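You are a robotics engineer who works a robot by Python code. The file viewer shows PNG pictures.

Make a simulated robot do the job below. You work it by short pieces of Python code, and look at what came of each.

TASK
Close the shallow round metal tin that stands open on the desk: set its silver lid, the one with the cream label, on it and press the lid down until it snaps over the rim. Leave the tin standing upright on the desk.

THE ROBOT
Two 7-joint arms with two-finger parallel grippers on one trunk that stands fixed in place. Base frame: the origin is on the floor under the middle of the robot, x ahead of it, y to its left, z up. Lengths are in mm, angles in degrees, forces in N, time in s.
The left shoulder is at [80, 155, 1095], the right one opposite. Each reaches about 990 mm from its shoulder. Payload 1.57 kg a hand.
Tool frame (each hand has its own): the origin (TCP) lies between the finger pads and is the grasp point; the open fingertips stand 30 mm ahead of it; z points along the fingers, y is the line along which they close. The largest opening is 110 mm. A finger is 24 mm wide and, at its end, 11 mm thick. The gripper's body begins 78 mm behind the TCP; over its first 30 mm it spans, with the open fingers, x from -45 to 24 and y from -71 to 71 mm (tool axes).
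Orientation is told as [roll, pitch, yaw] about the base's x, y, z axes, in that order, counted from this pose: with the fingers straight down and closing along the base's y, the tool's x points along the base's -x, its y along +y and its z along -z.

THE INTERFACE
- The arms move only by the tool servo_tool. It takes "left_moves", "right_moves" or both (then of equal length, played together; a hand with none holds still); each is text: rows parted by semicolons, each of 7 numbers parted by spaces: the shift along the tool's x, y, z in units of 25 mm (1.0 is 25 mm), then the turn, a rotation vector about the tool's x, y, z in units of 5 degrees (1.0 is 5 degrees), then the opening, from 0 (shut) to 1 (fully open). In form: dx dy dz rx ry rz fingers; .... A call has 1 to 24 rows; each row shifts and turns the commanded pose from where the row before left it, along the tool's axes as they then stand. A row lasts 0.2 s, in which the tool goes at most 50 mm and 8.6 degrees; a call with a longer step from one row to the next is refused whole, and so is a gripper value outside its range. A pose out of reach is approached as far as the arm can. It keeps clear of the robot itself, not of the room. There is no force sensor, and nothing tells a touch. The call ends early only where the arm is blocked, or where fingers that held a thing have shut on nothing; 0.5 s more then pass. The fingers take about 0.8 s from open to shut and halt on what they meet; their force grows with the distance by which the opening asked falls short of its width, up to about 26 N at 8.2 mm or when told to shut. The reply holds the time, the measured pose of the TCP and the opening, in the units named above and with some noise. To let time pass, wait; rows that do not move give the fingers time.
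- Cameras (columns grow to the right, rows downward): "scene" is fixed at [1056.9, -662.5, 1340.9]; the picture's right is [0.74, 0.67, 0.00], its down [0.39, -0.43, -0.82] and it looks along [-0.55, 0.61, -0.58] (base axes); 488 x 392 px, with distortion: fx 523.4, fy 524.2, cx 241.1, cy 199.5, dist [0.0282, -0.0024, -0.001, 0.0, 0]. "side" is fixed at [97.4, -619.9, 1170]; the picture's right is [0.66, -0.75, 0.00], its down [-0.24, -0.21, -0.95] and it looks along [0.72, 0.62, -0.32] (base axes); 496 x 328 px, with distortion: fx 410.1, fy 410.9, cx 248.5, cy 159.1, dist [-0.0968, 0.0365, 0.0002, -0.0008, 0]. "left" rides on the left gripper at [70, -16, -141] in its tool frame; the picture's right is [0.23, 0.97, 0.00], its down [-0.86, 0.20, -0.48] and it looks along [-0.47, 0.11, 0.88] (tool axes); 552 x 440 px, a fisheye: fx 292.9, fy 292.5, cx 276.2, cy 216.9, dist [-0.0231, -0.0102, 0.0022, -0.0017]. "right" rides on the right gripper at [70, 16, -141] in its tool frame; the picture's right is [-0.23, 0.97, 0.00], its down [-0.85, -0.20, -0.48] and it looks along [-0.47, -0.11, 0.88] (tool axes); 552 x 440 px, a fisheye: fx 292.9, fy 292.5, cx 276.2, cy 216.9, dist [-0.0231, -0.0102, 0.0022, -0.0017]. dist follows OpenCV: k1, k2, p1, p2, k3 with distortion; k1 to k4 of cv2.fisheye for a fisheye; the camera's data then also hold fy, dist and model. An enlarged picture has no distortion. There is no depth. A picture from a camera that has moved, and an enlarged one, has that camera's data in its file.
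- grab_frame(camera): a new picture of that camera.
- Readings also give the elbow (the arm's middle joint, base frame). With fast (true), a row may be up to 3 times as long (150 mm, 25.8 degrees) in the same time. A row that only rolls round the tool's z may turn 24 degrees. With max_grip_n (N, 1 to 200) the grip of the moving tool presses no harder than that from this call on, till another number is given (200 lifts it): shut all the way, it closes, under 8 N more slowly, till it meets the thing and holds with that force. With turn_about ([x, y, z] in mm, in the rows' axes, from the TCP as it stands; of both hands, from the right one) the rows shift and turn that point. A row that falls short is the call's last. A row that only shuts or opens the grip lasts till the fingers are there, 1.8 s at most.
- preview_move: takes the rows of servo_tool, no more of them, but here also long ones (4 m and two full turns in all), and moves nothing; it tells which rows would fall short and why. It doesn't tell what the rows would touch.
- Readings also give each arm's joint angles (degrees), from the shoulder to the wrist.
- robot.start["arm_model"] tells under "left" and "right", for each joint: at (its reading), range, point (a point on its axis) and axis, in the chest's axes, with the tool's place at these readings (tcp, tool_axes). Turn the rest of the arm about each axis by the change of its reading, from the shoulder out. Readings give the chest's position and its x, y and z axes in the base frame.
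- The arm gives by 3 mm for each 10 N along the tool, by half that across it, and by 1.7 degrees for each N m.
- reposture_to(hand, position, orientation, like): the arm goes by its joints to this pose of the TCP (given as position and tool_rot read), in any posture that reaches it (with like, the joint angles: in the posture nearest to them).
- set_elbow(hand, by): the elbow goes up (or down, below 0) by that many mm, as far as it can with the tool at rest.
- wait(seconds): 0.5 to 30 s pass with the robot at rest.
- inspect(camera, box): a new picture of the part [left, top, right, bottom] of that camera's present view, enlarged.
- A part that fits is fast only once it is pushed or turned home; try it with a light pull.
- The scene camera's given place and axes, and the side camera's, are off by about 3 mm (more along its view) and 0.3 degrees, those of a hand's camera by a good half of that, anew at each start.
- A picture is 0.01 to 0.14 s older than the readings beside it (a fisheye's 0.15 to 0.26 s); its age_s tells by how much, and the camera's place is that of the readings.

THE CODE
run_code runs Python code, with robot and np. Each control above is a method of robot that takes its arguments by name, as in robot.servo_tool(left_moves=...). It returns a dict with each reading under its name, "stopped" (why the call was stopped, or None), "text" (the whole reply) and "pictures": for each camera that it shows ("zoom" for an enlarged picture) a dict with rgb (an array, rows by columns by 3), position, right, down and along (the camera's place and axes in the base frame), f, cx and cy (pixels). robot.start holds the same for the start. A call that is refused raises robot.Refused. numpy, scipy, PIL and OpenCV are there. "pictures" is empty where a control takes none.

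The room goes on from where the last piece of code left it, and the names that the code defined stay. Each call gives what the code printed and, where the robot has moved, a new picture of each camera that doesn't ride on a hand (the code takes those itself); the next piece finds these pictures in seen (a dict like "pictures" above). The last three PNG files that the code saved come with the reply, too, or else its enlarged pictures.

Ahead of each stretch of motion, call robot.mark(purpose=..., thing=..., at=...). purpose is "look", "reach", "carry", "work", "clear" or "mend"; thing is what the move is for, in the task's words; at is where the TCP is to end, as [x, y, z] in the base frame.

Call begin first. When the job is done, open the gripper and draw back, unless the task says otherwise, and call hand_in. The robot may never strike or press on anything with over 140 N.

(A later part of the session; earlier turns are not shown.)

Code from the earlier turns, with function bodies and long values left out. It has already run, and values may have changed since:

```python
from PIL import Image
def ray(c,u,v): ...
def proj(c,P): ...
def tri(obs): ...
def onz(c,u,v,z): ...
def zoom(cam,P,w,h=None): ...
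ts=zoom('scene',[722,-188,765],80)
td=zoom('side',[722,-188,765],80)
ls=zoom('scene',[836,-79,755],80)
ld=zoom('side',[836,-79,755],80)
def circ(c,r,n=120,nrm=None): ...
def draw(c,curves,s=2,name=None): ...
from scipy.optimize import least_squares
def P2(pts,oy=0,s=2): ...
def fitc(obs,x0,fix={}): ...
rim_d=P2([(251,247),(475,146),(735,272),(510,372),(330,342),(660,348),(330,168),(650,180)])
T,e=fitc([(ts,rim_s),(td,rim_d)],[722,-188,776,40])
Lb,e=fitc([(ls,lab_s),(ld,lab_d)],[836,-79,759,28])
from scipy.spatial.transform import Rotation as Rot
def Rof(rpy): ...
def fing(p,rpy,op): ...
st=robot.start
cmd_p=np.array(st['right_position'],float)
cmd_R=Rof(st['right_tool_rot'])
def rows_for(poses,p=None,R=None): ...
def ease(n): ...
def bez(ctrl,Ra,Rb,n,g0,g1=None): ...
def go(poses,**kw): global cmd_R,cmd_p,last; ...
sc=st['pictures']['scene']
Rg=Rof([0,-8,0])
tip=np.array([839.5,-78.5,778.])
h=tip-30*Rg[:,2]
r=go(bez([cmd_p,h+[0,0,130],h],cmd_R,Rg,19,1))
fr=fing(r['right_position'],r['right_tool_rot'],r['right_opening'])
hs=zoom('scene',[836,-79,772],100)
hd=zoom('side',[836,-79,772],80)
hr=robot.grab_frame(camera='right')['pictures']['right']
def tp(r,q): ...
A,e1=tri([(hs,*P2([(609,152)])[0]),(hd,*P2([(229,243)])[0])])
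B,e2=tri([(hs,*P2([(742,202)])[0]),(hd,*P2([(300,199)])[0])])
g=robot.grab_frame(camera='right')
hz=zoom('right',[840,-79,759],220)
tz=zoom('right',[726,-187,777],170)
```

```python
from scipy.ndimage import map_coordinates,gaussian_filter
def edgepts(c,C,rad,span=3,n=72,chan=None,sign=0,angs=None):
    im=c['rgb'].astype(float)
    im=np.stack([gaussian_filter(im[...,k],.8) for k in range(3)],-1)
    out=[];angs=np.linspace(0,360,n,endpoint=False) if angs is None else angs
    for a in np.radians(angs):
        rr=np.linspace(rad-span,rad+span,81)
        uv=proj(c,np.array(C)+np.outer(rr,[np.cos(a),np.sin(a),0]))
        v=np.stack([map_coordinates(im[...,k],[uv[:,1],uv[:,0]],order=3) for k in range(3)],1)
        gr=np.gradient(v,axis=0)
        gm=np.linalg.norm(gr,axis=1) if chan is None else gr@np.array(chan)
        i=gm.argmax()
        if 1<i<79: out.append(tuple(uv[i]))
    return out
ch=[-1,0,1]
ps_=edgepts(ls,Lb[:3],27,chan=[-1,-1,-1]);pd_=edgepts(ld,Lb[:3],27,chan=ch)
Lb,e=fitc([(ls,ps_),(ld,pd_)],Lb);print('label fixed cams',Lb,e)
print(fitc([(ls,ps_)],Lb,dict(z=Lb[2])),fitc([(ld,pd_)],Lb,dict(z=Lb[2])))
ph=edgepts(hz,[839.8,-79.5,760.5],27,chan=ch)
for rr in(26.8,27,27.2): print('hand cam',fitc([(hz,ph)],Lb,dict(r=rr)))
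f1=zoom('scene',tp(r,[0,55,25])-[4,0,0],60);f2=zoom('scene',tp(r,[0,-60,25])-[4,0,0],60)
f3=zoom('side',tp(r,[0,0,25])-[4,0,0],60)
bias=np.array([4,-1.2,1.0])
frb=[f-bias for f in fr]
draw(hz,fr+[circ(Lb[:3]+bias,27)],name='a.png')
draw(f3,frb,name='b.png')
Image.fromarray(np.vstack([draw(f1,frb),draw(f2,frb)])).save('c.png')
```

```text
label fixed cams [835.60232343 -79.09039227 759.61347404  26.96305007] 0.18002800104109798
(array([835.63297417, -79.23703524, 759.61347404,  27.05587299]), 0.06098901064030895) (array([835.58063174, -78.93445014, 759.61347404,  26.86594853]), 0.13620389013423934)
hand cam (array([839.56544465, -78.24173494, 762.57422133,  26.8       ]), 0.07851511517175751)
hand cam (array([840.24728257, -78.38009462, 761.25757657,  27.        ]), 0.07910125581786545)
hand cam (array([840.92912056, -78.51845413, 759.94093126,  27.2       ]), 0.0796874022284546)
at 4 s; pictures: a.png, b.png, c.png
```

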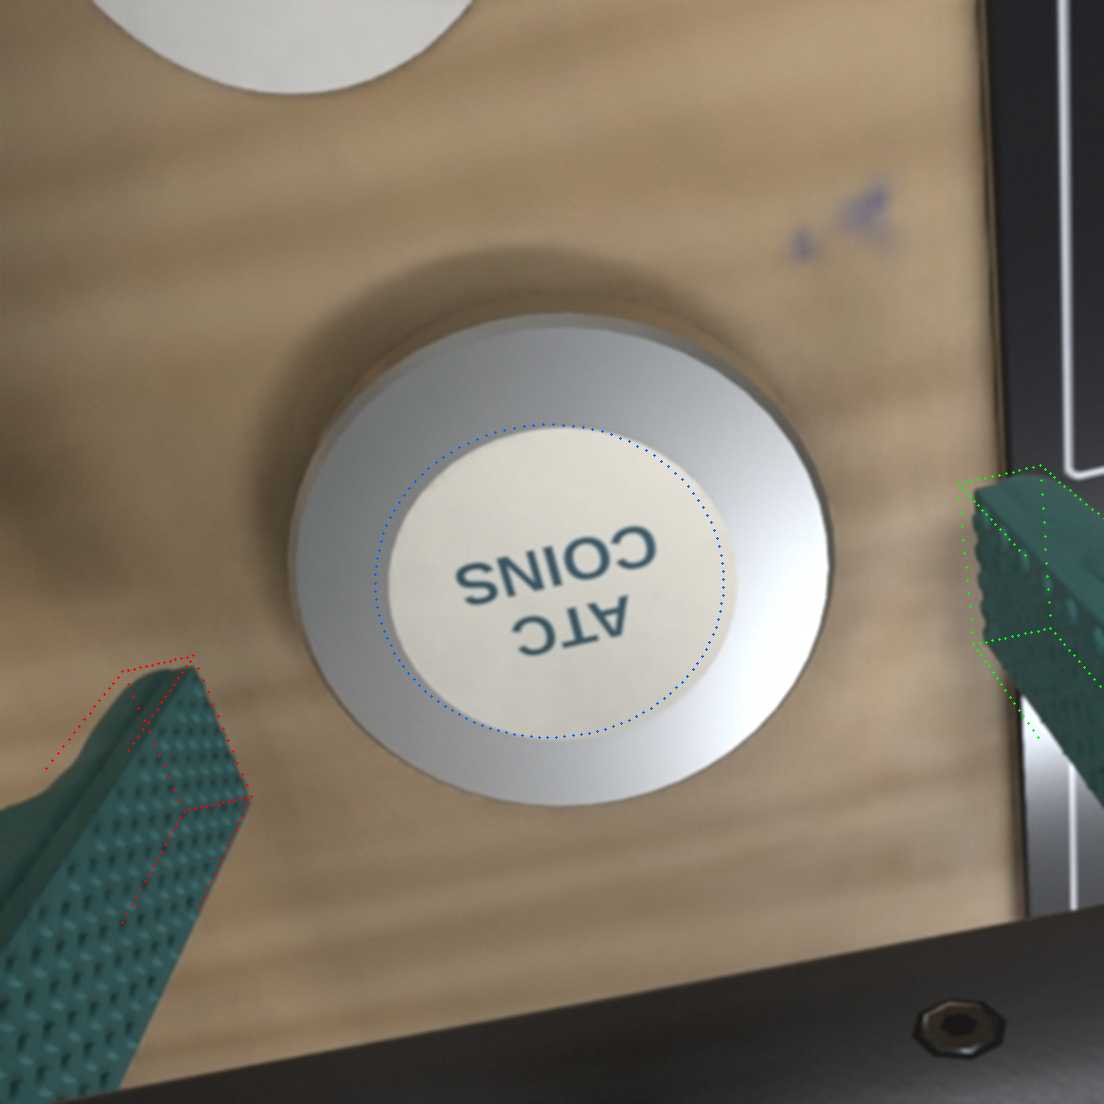

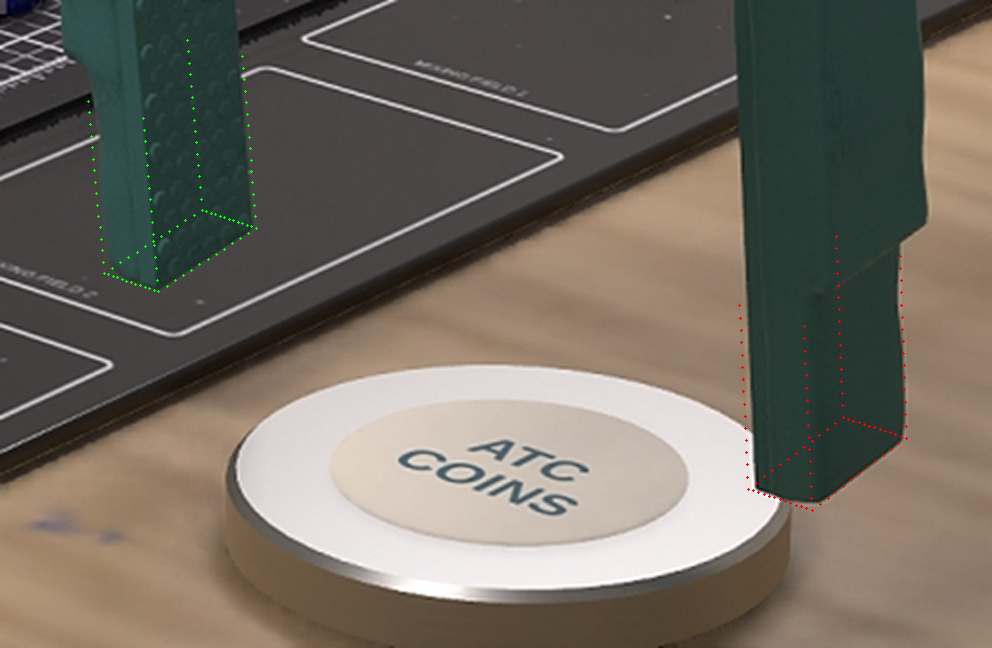

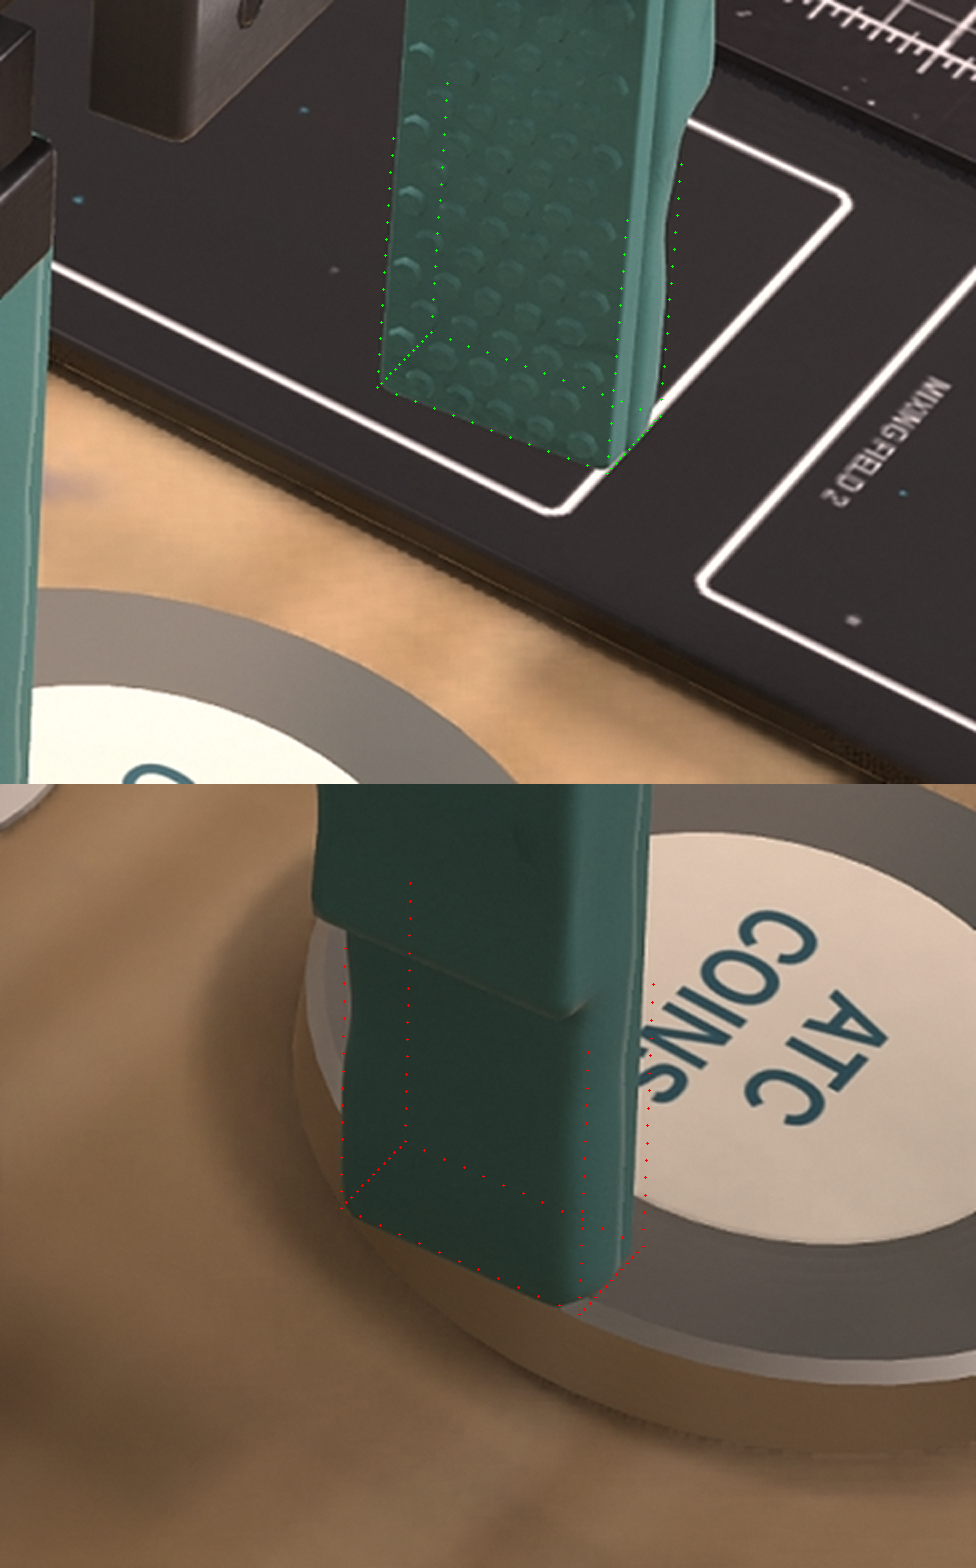

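```python
bias=np.array([4,-.5,.8])
g=cmd_p+[-.6,-3.4,-25.5]
ps=bez([cmd_p,g+[0,0,12],g],cmd_R,Rg,5,1,.9)+[(g,Rg,.9),(g,Rg,0.6)]
r=go(ps);rg=r
fr=fing(r['right_position'],r['right_tool_rot'],r['right_opening']);frb=[f-bias for f in fr]
hs=zoom('scene',[836,-79,760],80);hd=zoom('side',[836,-79,760],70)
hz=zoom('right',[840,-79,759],220)
cur=[circ(Lb[:3],27)]
draw(hs,frb+cur,name='a.png');draw(hd,frb+cur,name='b.png');draw(hz,[],name='c.png');
```

```text
cmd [834.7 -81.9 782.2] stopped None 7.0 [833.1, -82.6, 784.4] [0.1, -8.1, -0.1] 88.1 [-4.9, 77.3, 0.0, 40.1, -11.8, 55.5, 10.5]
at 7 s; pictures: scene, side, a.png, b.png, c.png
```

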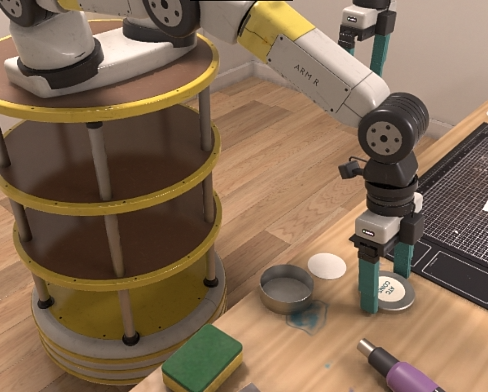

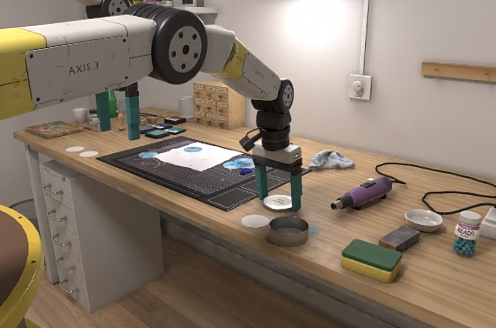

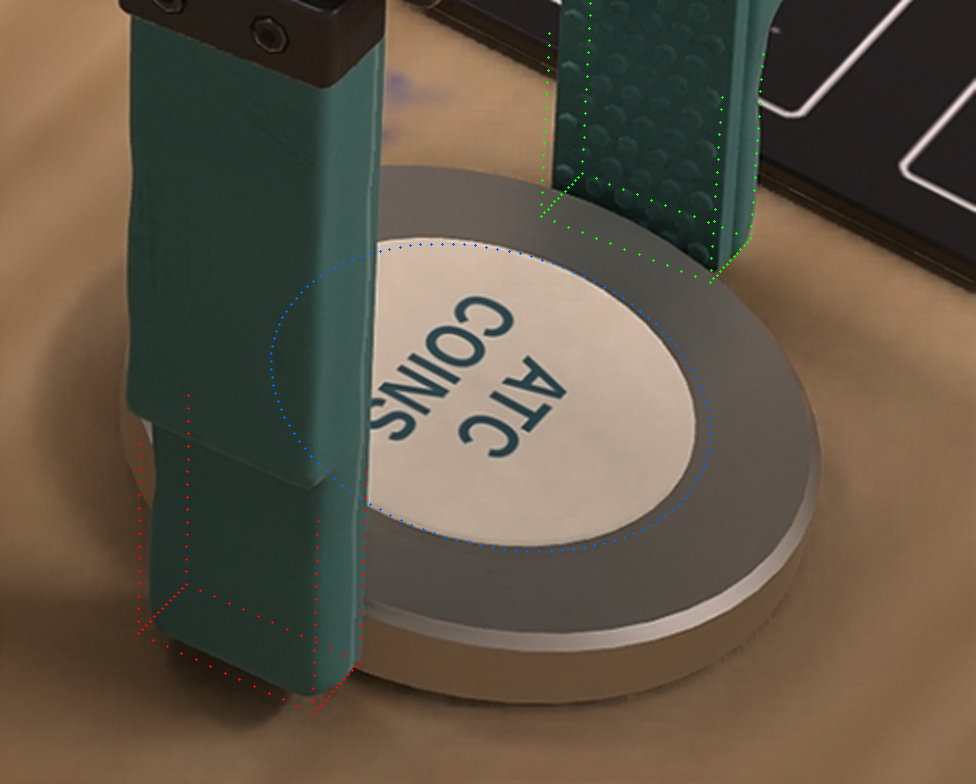

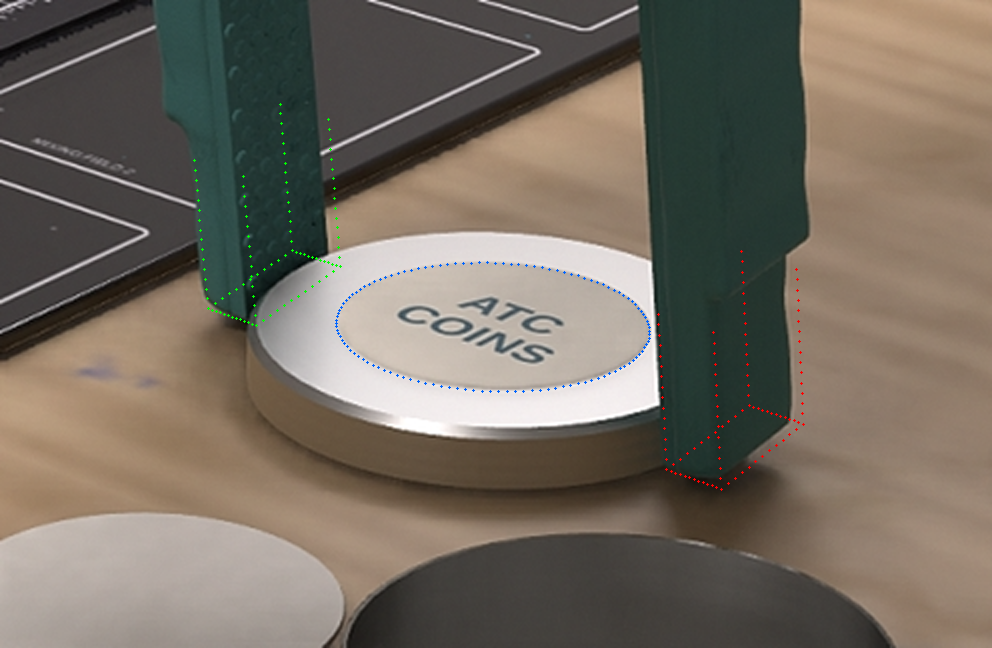

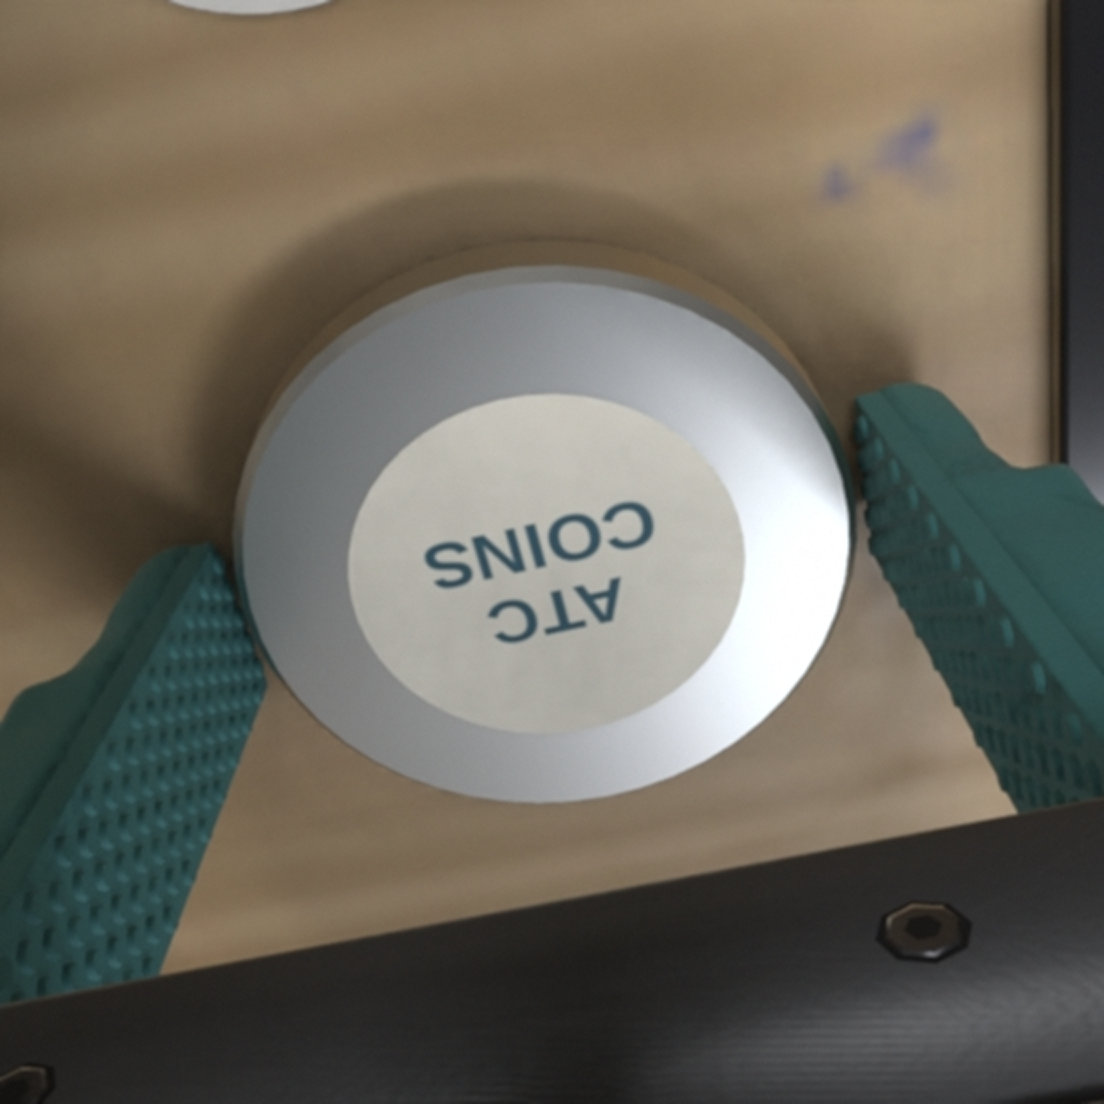

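```python
hs2=zoom('scene',[836,-79,760],80);hd2=zoom('side',[836,-79,760],70)
hz2=zoom('right',[840,-79,759],220)
print(hz['position'],hz2['position'])
for i in range(4): print(robot.grab_frame(camera='right')['pictures']['right']['position'])
C0=Lb[:3]+[-2,-1,0]
p1=edgepts(hs2,C0,27,chan=[-1,-1,-1],angs=np.arange(-70,130,5));p2=edgepts(hd2,C0,27,chan=ch,angs=np.arange(-30,280,5))
print(fitc([(hs2,p1),(hd2,p2)],Lb))
q1=zoom('right',[838,-37,757],90);q2=zoom('right',[838,-124,757],90)
Image.fromarray(np.hstack([q2['rgb'],q1['rgb']])).save('a.png')
draw(hz2,[],name='c.png');
```

```text
[744.7 -63.7 914.6] [744.7 -63.7 914.6]
[744.7 -63.7 914.6]
[744.7 -63.7 914.6]
[744.7 -63.7 914.6]
[744.7 -63.7 914.6]
(array([834.17457007, -80.46922047, 760.71815313,  26.9144005 ]), 0.15281672315001177)
at 7 s; pictures: a.png, c.png
```

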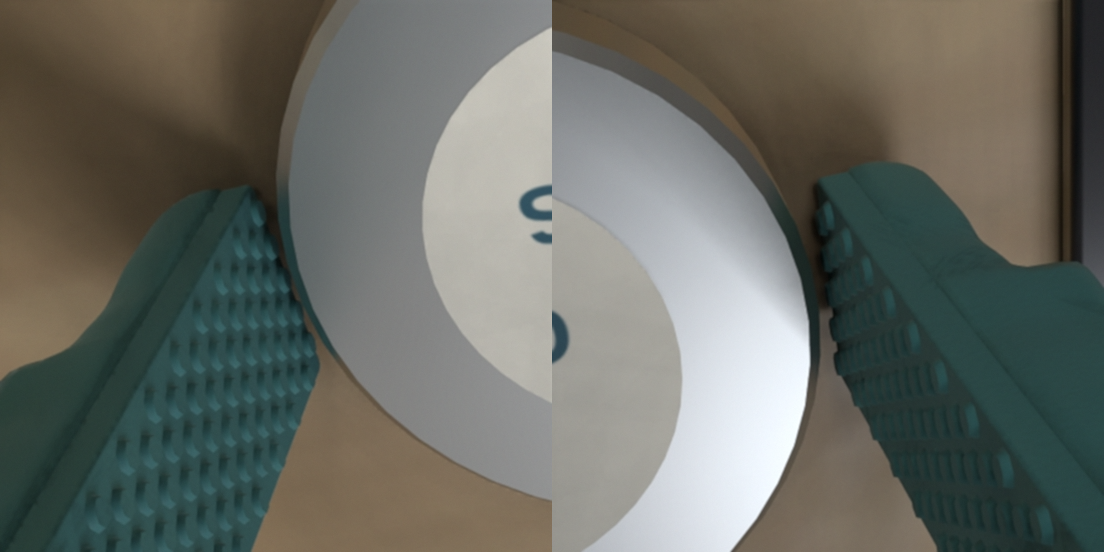

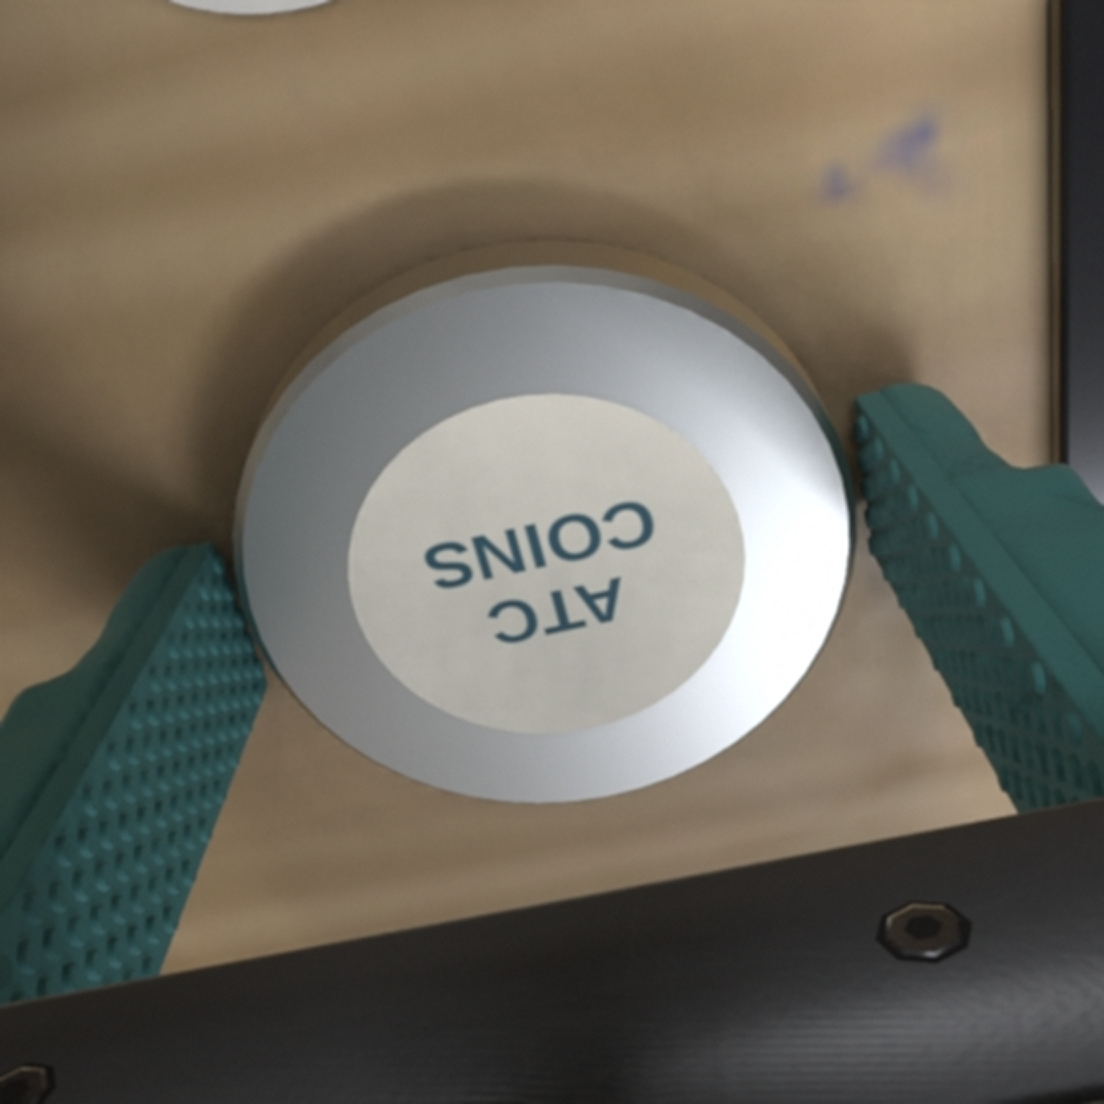

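```python
Lh=np.array([834.2,-80.5,760.7])
d=np.array([T[0],T[1],794.])-Lh
e=cmd_p+d
robot.mark(purpose='carry',thing='silver lid onto the tin',at=list((e-[0,0,8]).round(1)))
r=go(bez([cmd_p,cmd_p+[0,0,60],e+[0,0,35],e],cmd_R,Rg,12,.6))
hs=zoom('scene',[721,-187,778],80);hd=zoom('side',[721,-187,778],80)
hz=zoom('right',[725,-188,794],220)
cur=[circ([*T[:2],794],27),circ(T[:3],T[3]),circ([*T[:2],750],T[3])]
draw(hs,cur,name='a.png');draw(hd,cur,name='b.png');draw(hz,[],name='c.png');
```

```text
cmd [ 721.8 -188.8  815.5] stopped None 10.5 [721.0, -187.4, 817.2] [0.1, -8.0, -0.1] 88.1 [2.7, 53.8, -1.4, 83.4, -13.1, 34.6, 6.3]
at 11 s; pictures: scene, side, a.png, b.png, c.png
```

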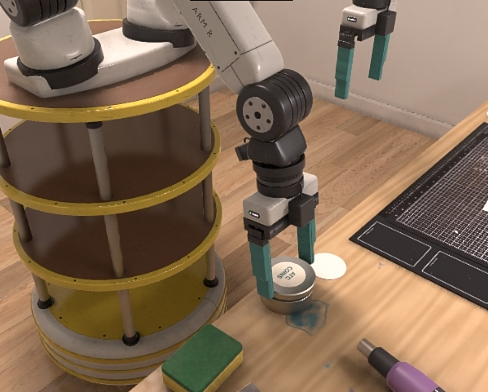

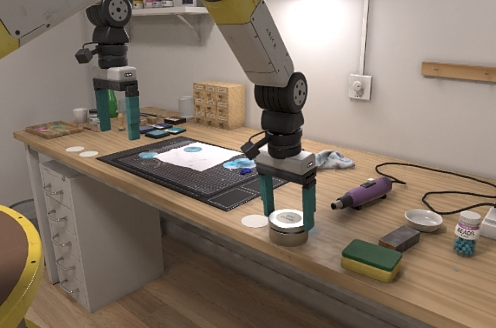

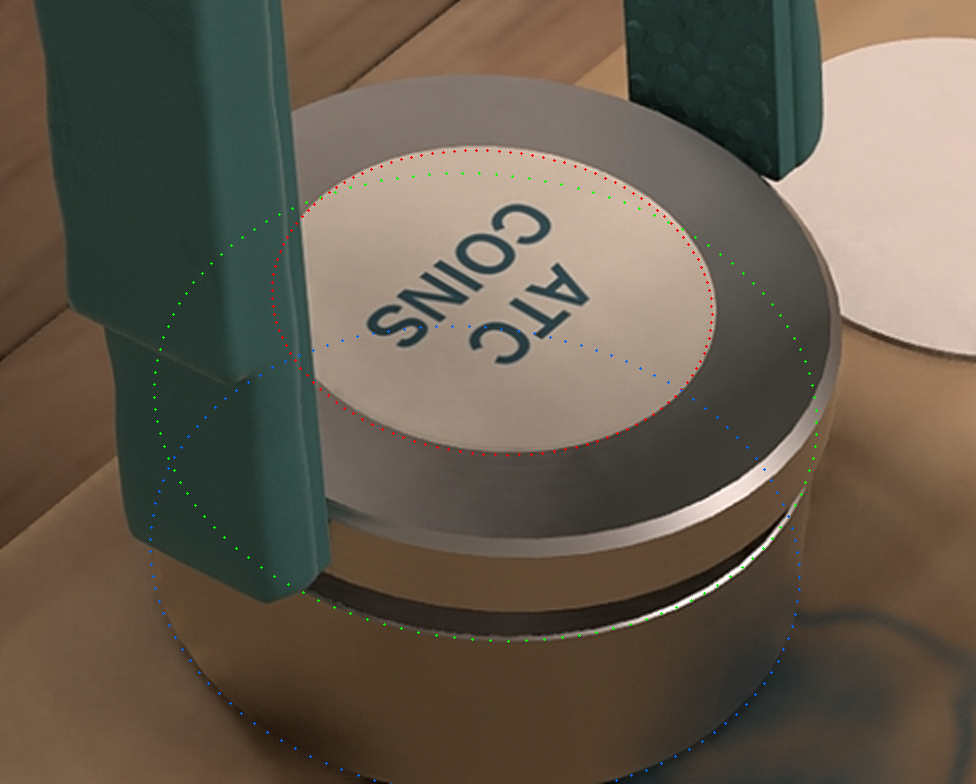

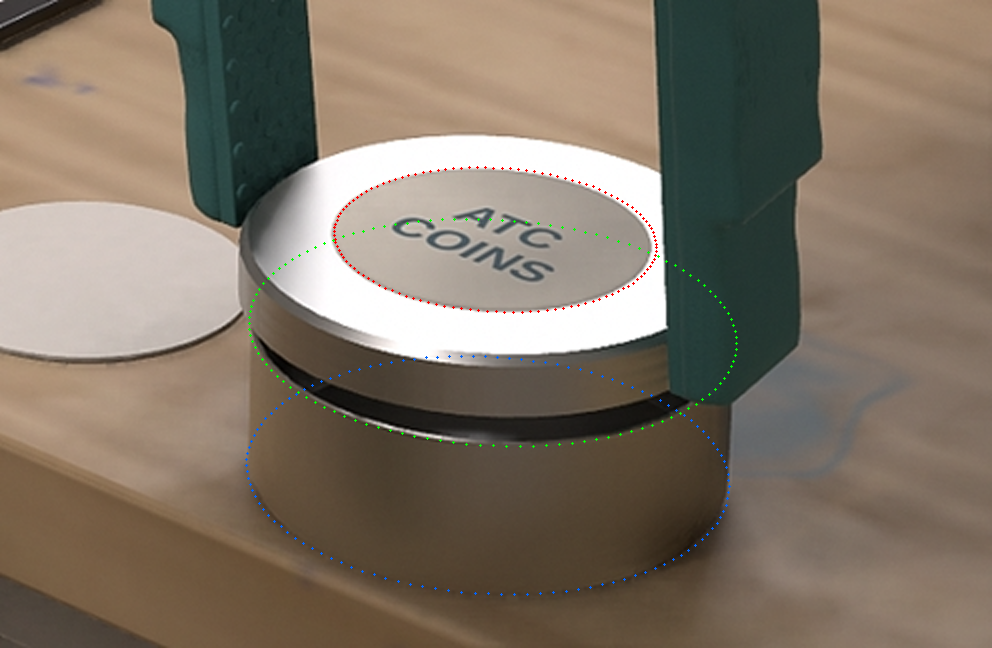

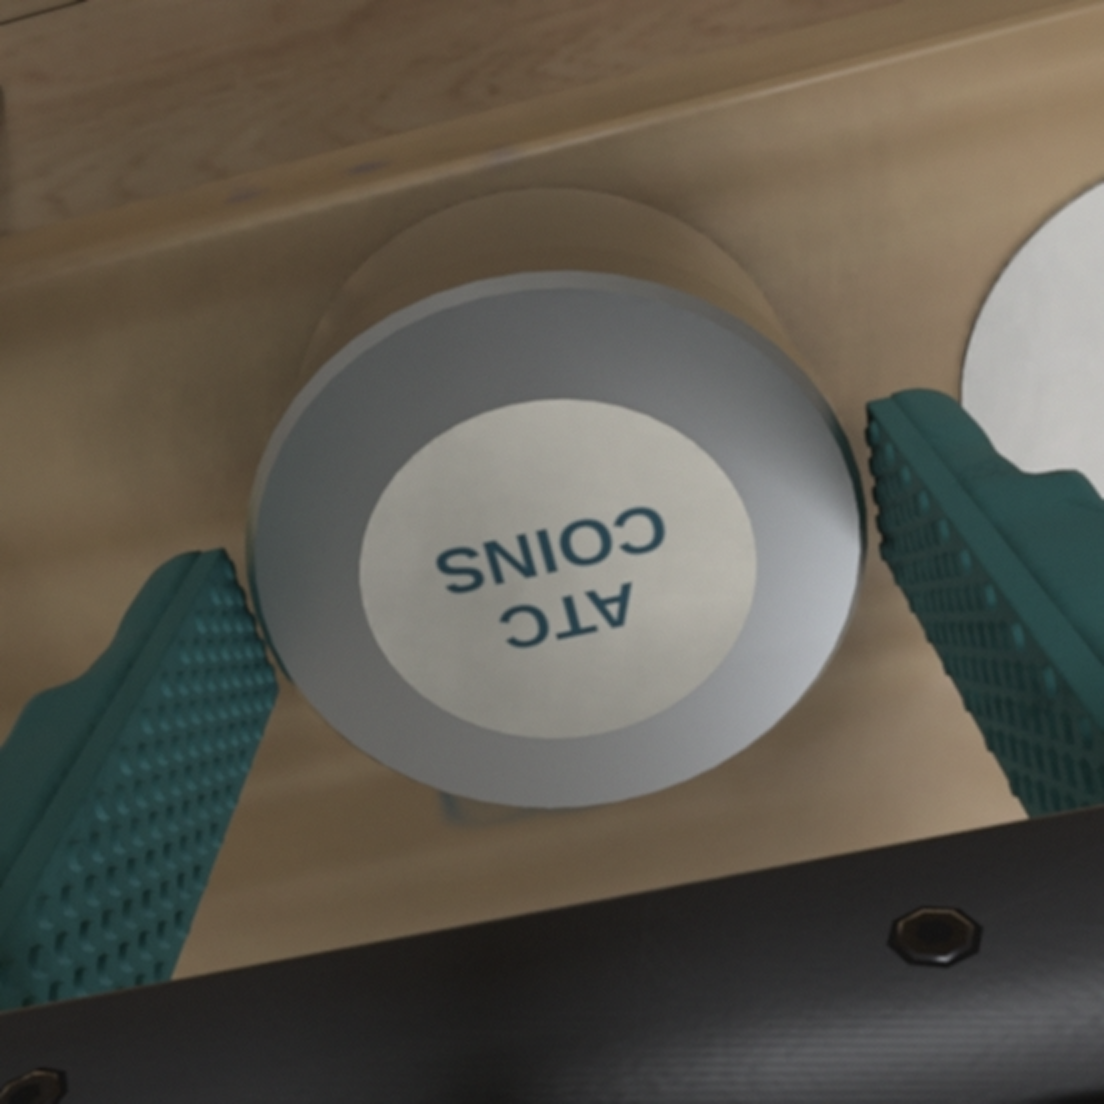

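```python
def fit3(obs,x0):
    def res(x):
        n=np.array([x[4],x[5],1]);n/=np.linalg.norm(n);out=[]
        for c,pts in obs:
            for u,v in pts:
                d=ray(c,u,v);P=c['position']+d*((x[:3]-c['position'])@n)/(d@n)
                out.append(np.linalg.norm(P-x[:3])-x[3])
        return out
    s=least_squares(res,[*x0,0,0],loss='soft_l1',f_scale=.2)
    return s.x[:4].round(2),np.degrees(s.x[4:]).round(2),round(float(np.std(s.fun)),2)
def label(hs,hd,C0):
    C0=np.array(C0,float)
    for k in range(2):
        p1=edgepts(hs,C0,27,chan=[-1,-1,-1],angs=np.arange(-90,170,4));p2=edgepts(hd,C0,27,angs=np.arange(-30,290,4))
        x,e=fitc([(hs,p1),(hd,p2)],[*C0,27]);C0=x[:3]
    print(x.round(2),e,'tilted',fit3([(hs,p1),(hd,p2)],x));return x
Lc=label(hs,hd,[*T[:2],794])
print('on desk',fit3([(ls,ps_),(ld,pd_)],Lb))
ph2=edgepts(hz,[725,-187,795],27,span=4,chan=[-1,-.5,1]);print('hand',fit3([(hz,ph2)],[725,-187,795,27]))
rim_s2=P2([(171,315),(480,97),(825,345),(520,561),(250,163),(700,157),(290,494),(750,492)])
print(fitc([(ts,rim_s2),(td,rim_d)],T))
draw(ts,[circ(T[:3],41,60)],s=3,name='a.png');draw(td,[circ(T[:3],41,60)],s=3,name='b.png');
```

```text
[ 721.17 -186.46  793.68   26.91] 0.2124016957856751 tilted (array([ 721.07, -186.52,  793.75,   27.01]), array([ 0.36, -0.01]), 0.16)
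on desk (array([835.62, -79.1 , 759.61,  27.01]), array([0.24, 0.02]), 0.16)
hand (array([ 632. , -171.5,  947.1,    0. ]), array([-0.24,  1.06]), 0.0)
(array([ 721.28008301, -187.32166187,  777.12446975,   41.17733907]), 0.3906199544788394)
at 11 s; pictures: a.png, b.png
```

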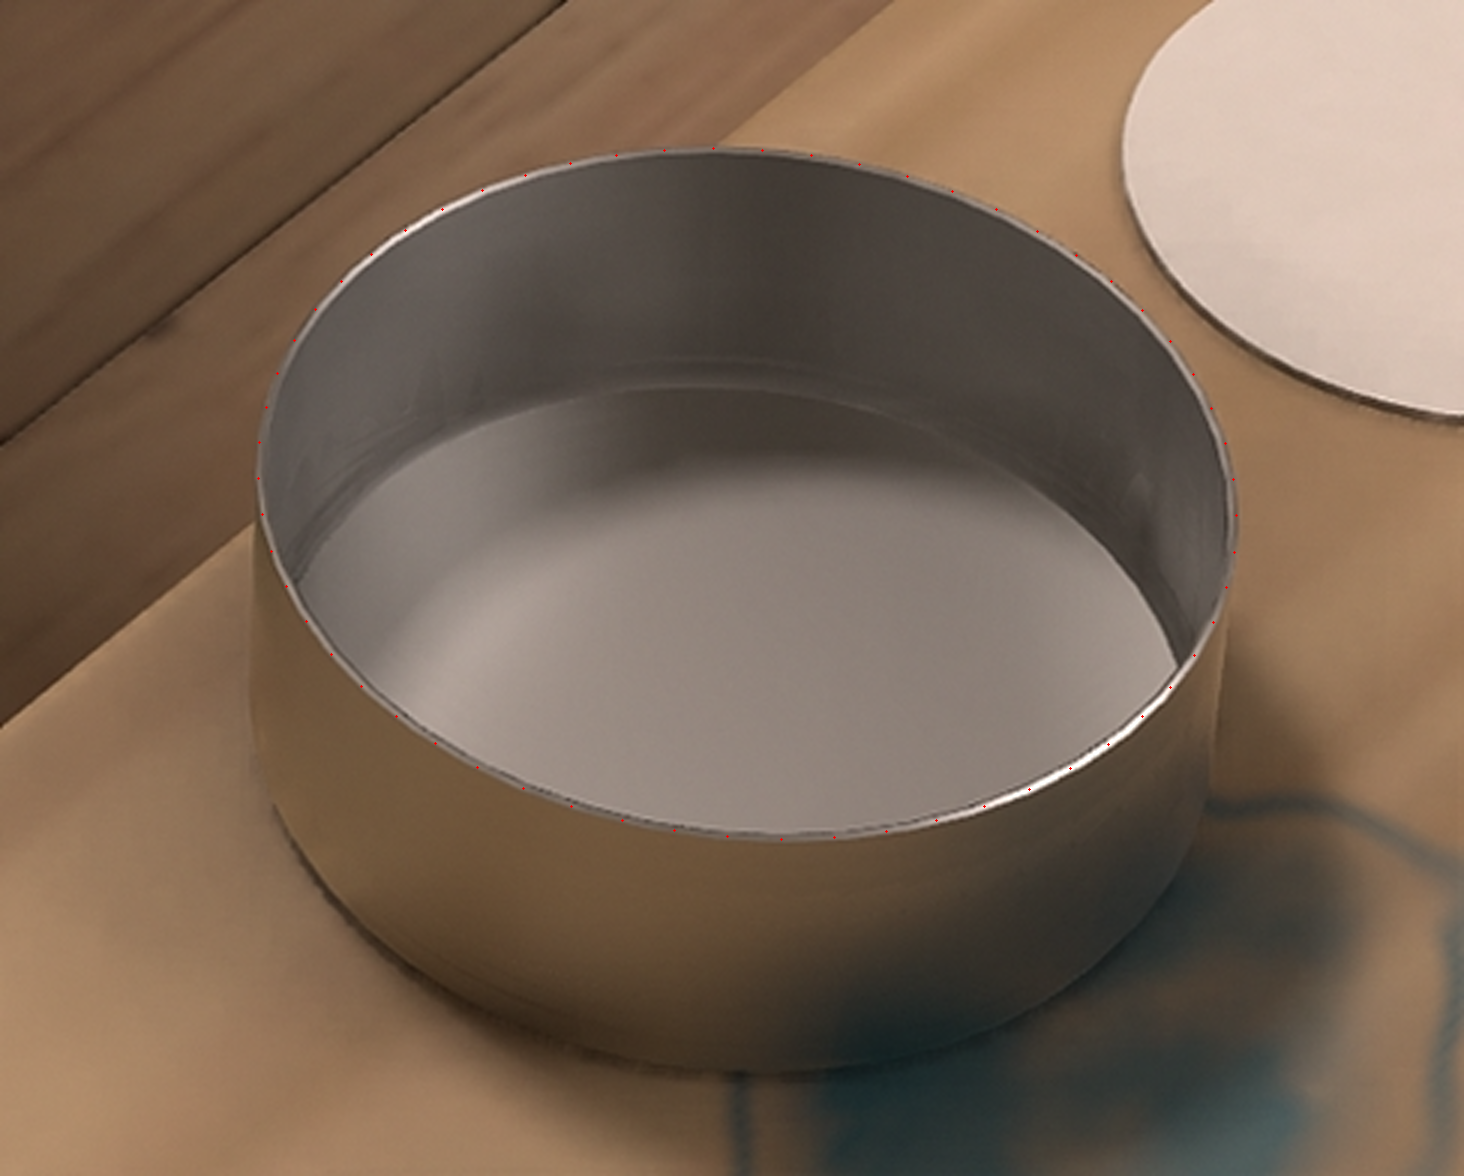

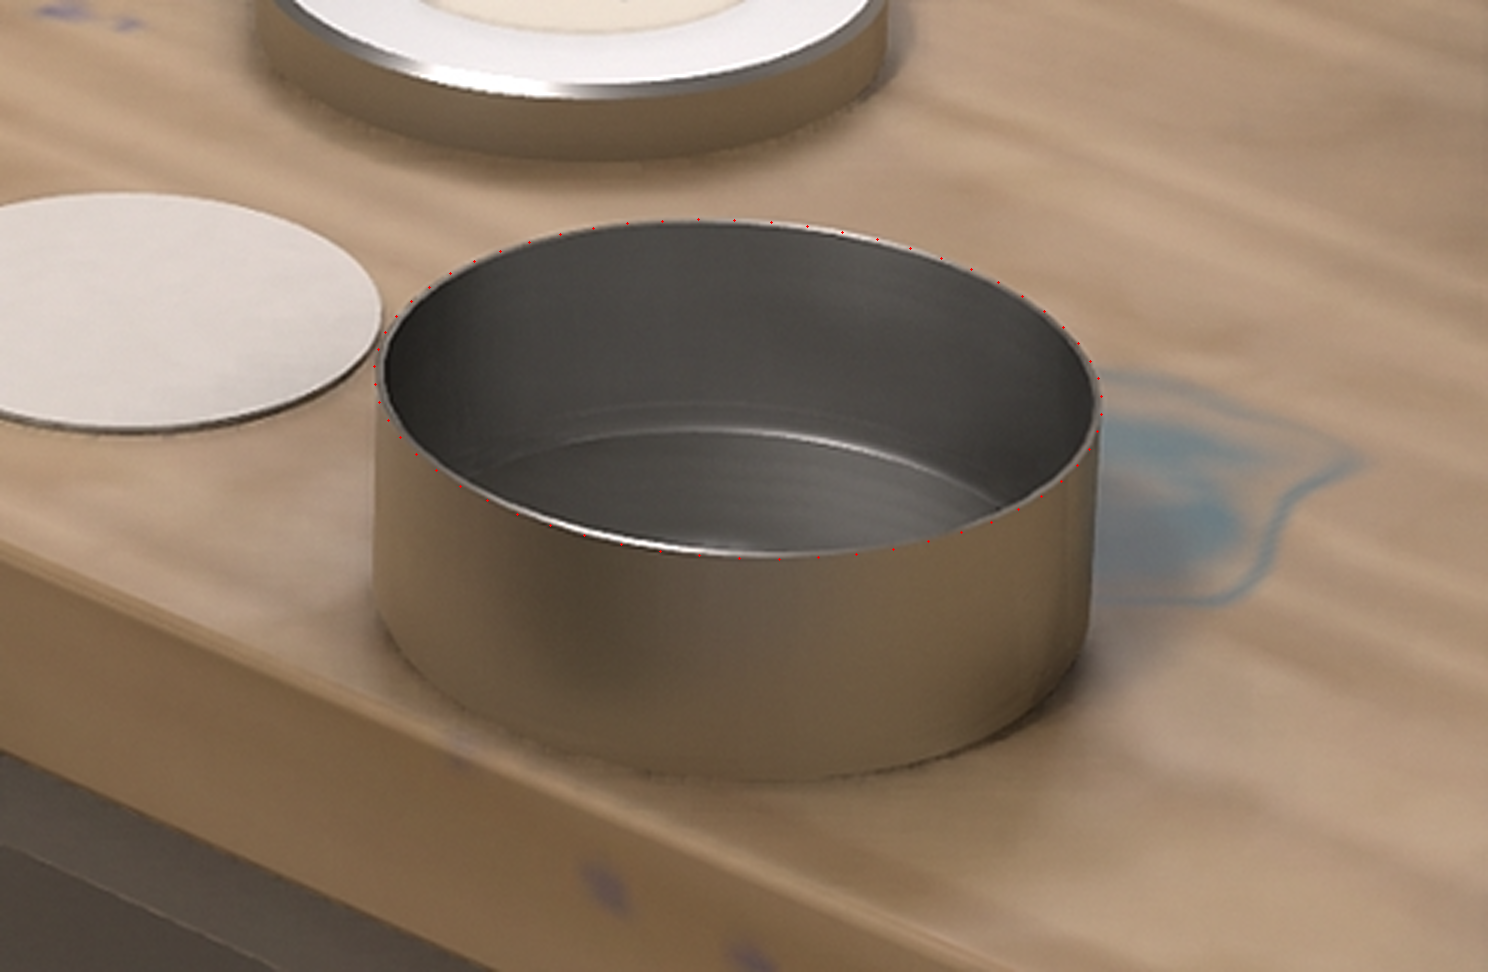

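```python
hover=cmd_p.copy()
e=cmd_p+[.2,-.8,-14]
r=go(bez([cmd_p,cmd_p+[.2,-.8,-2],cmd_p+[.2,-.8,-8],e],cmd_R,Rg,6,.6))
def look(z):
    global hs,hd,Lc
    hs=zoom('scene',[721,-187,772],80);hd=zoom('side',[721,-187,772],80)
    try: Lc=label(hs,hd,[*T[:2],z])
    except Exception as ex: print(ex)
    cur=[circ(Lc[:3],27,60),circ([*T[:2],750],T[3],60)]
    draw(hs,cur,name='a.png');draw(hd,cur,name='b.png')
look(781)
```

```text
cmd [ 722.  -189.6  801.5] stopped None 11.9 [721.7, -187.6, 811.7] [0.1, -8.4, -0.1] 88.2 [2.8, 54.6, -1.5, 83.2, -13.2, 33.7, 6.3]
[ 719.83 -187.12  780.24   26.78] 1.6057831174046782 tilted (array([ 719.68, -187.6 ,  780.55,   27.55]), array([-0.12,  2.37]), 1.55)
at 12 s; pictures: scene, side, a.png, b.png
```

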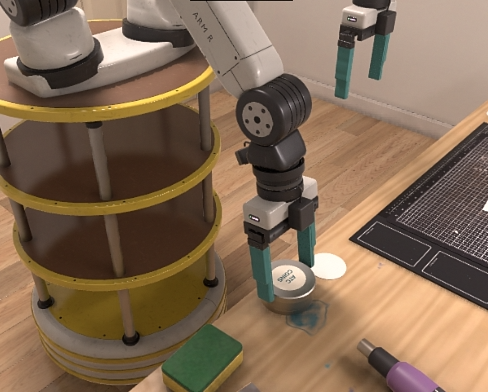

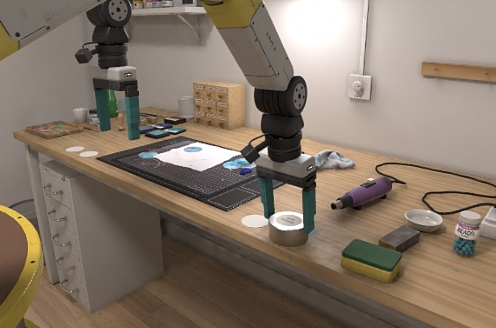

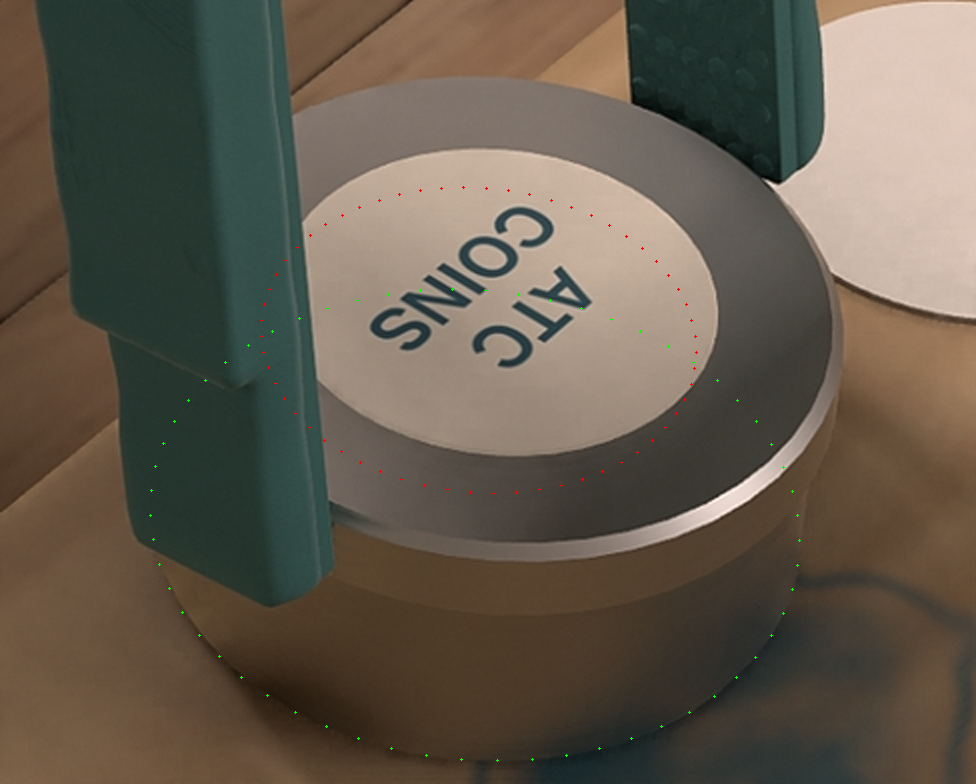

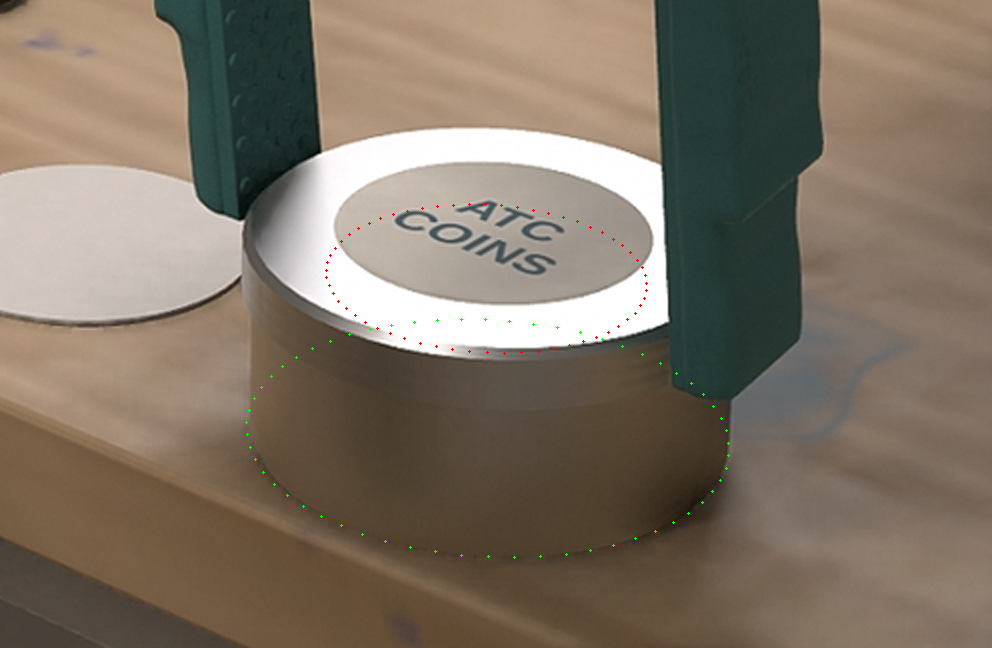

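```python
look(788)
zs=[zoom('scene',[721+34,-187+24,775],30),zoom('side',[721-24,-187+34,775],30)]
hz=zoom('right',[725,-188,785],220)
draw(hz,[],name='c.png');
```

```text
[ 722.2  -186.52  787.68   26.86] 0.21139009022127453 tilted (array([ 722.07, -186.63,  787.77,   27.01]), array([0.46, 0.15]), 0.1)
at 12 s; pictures: a.png, b.png, c.png
```

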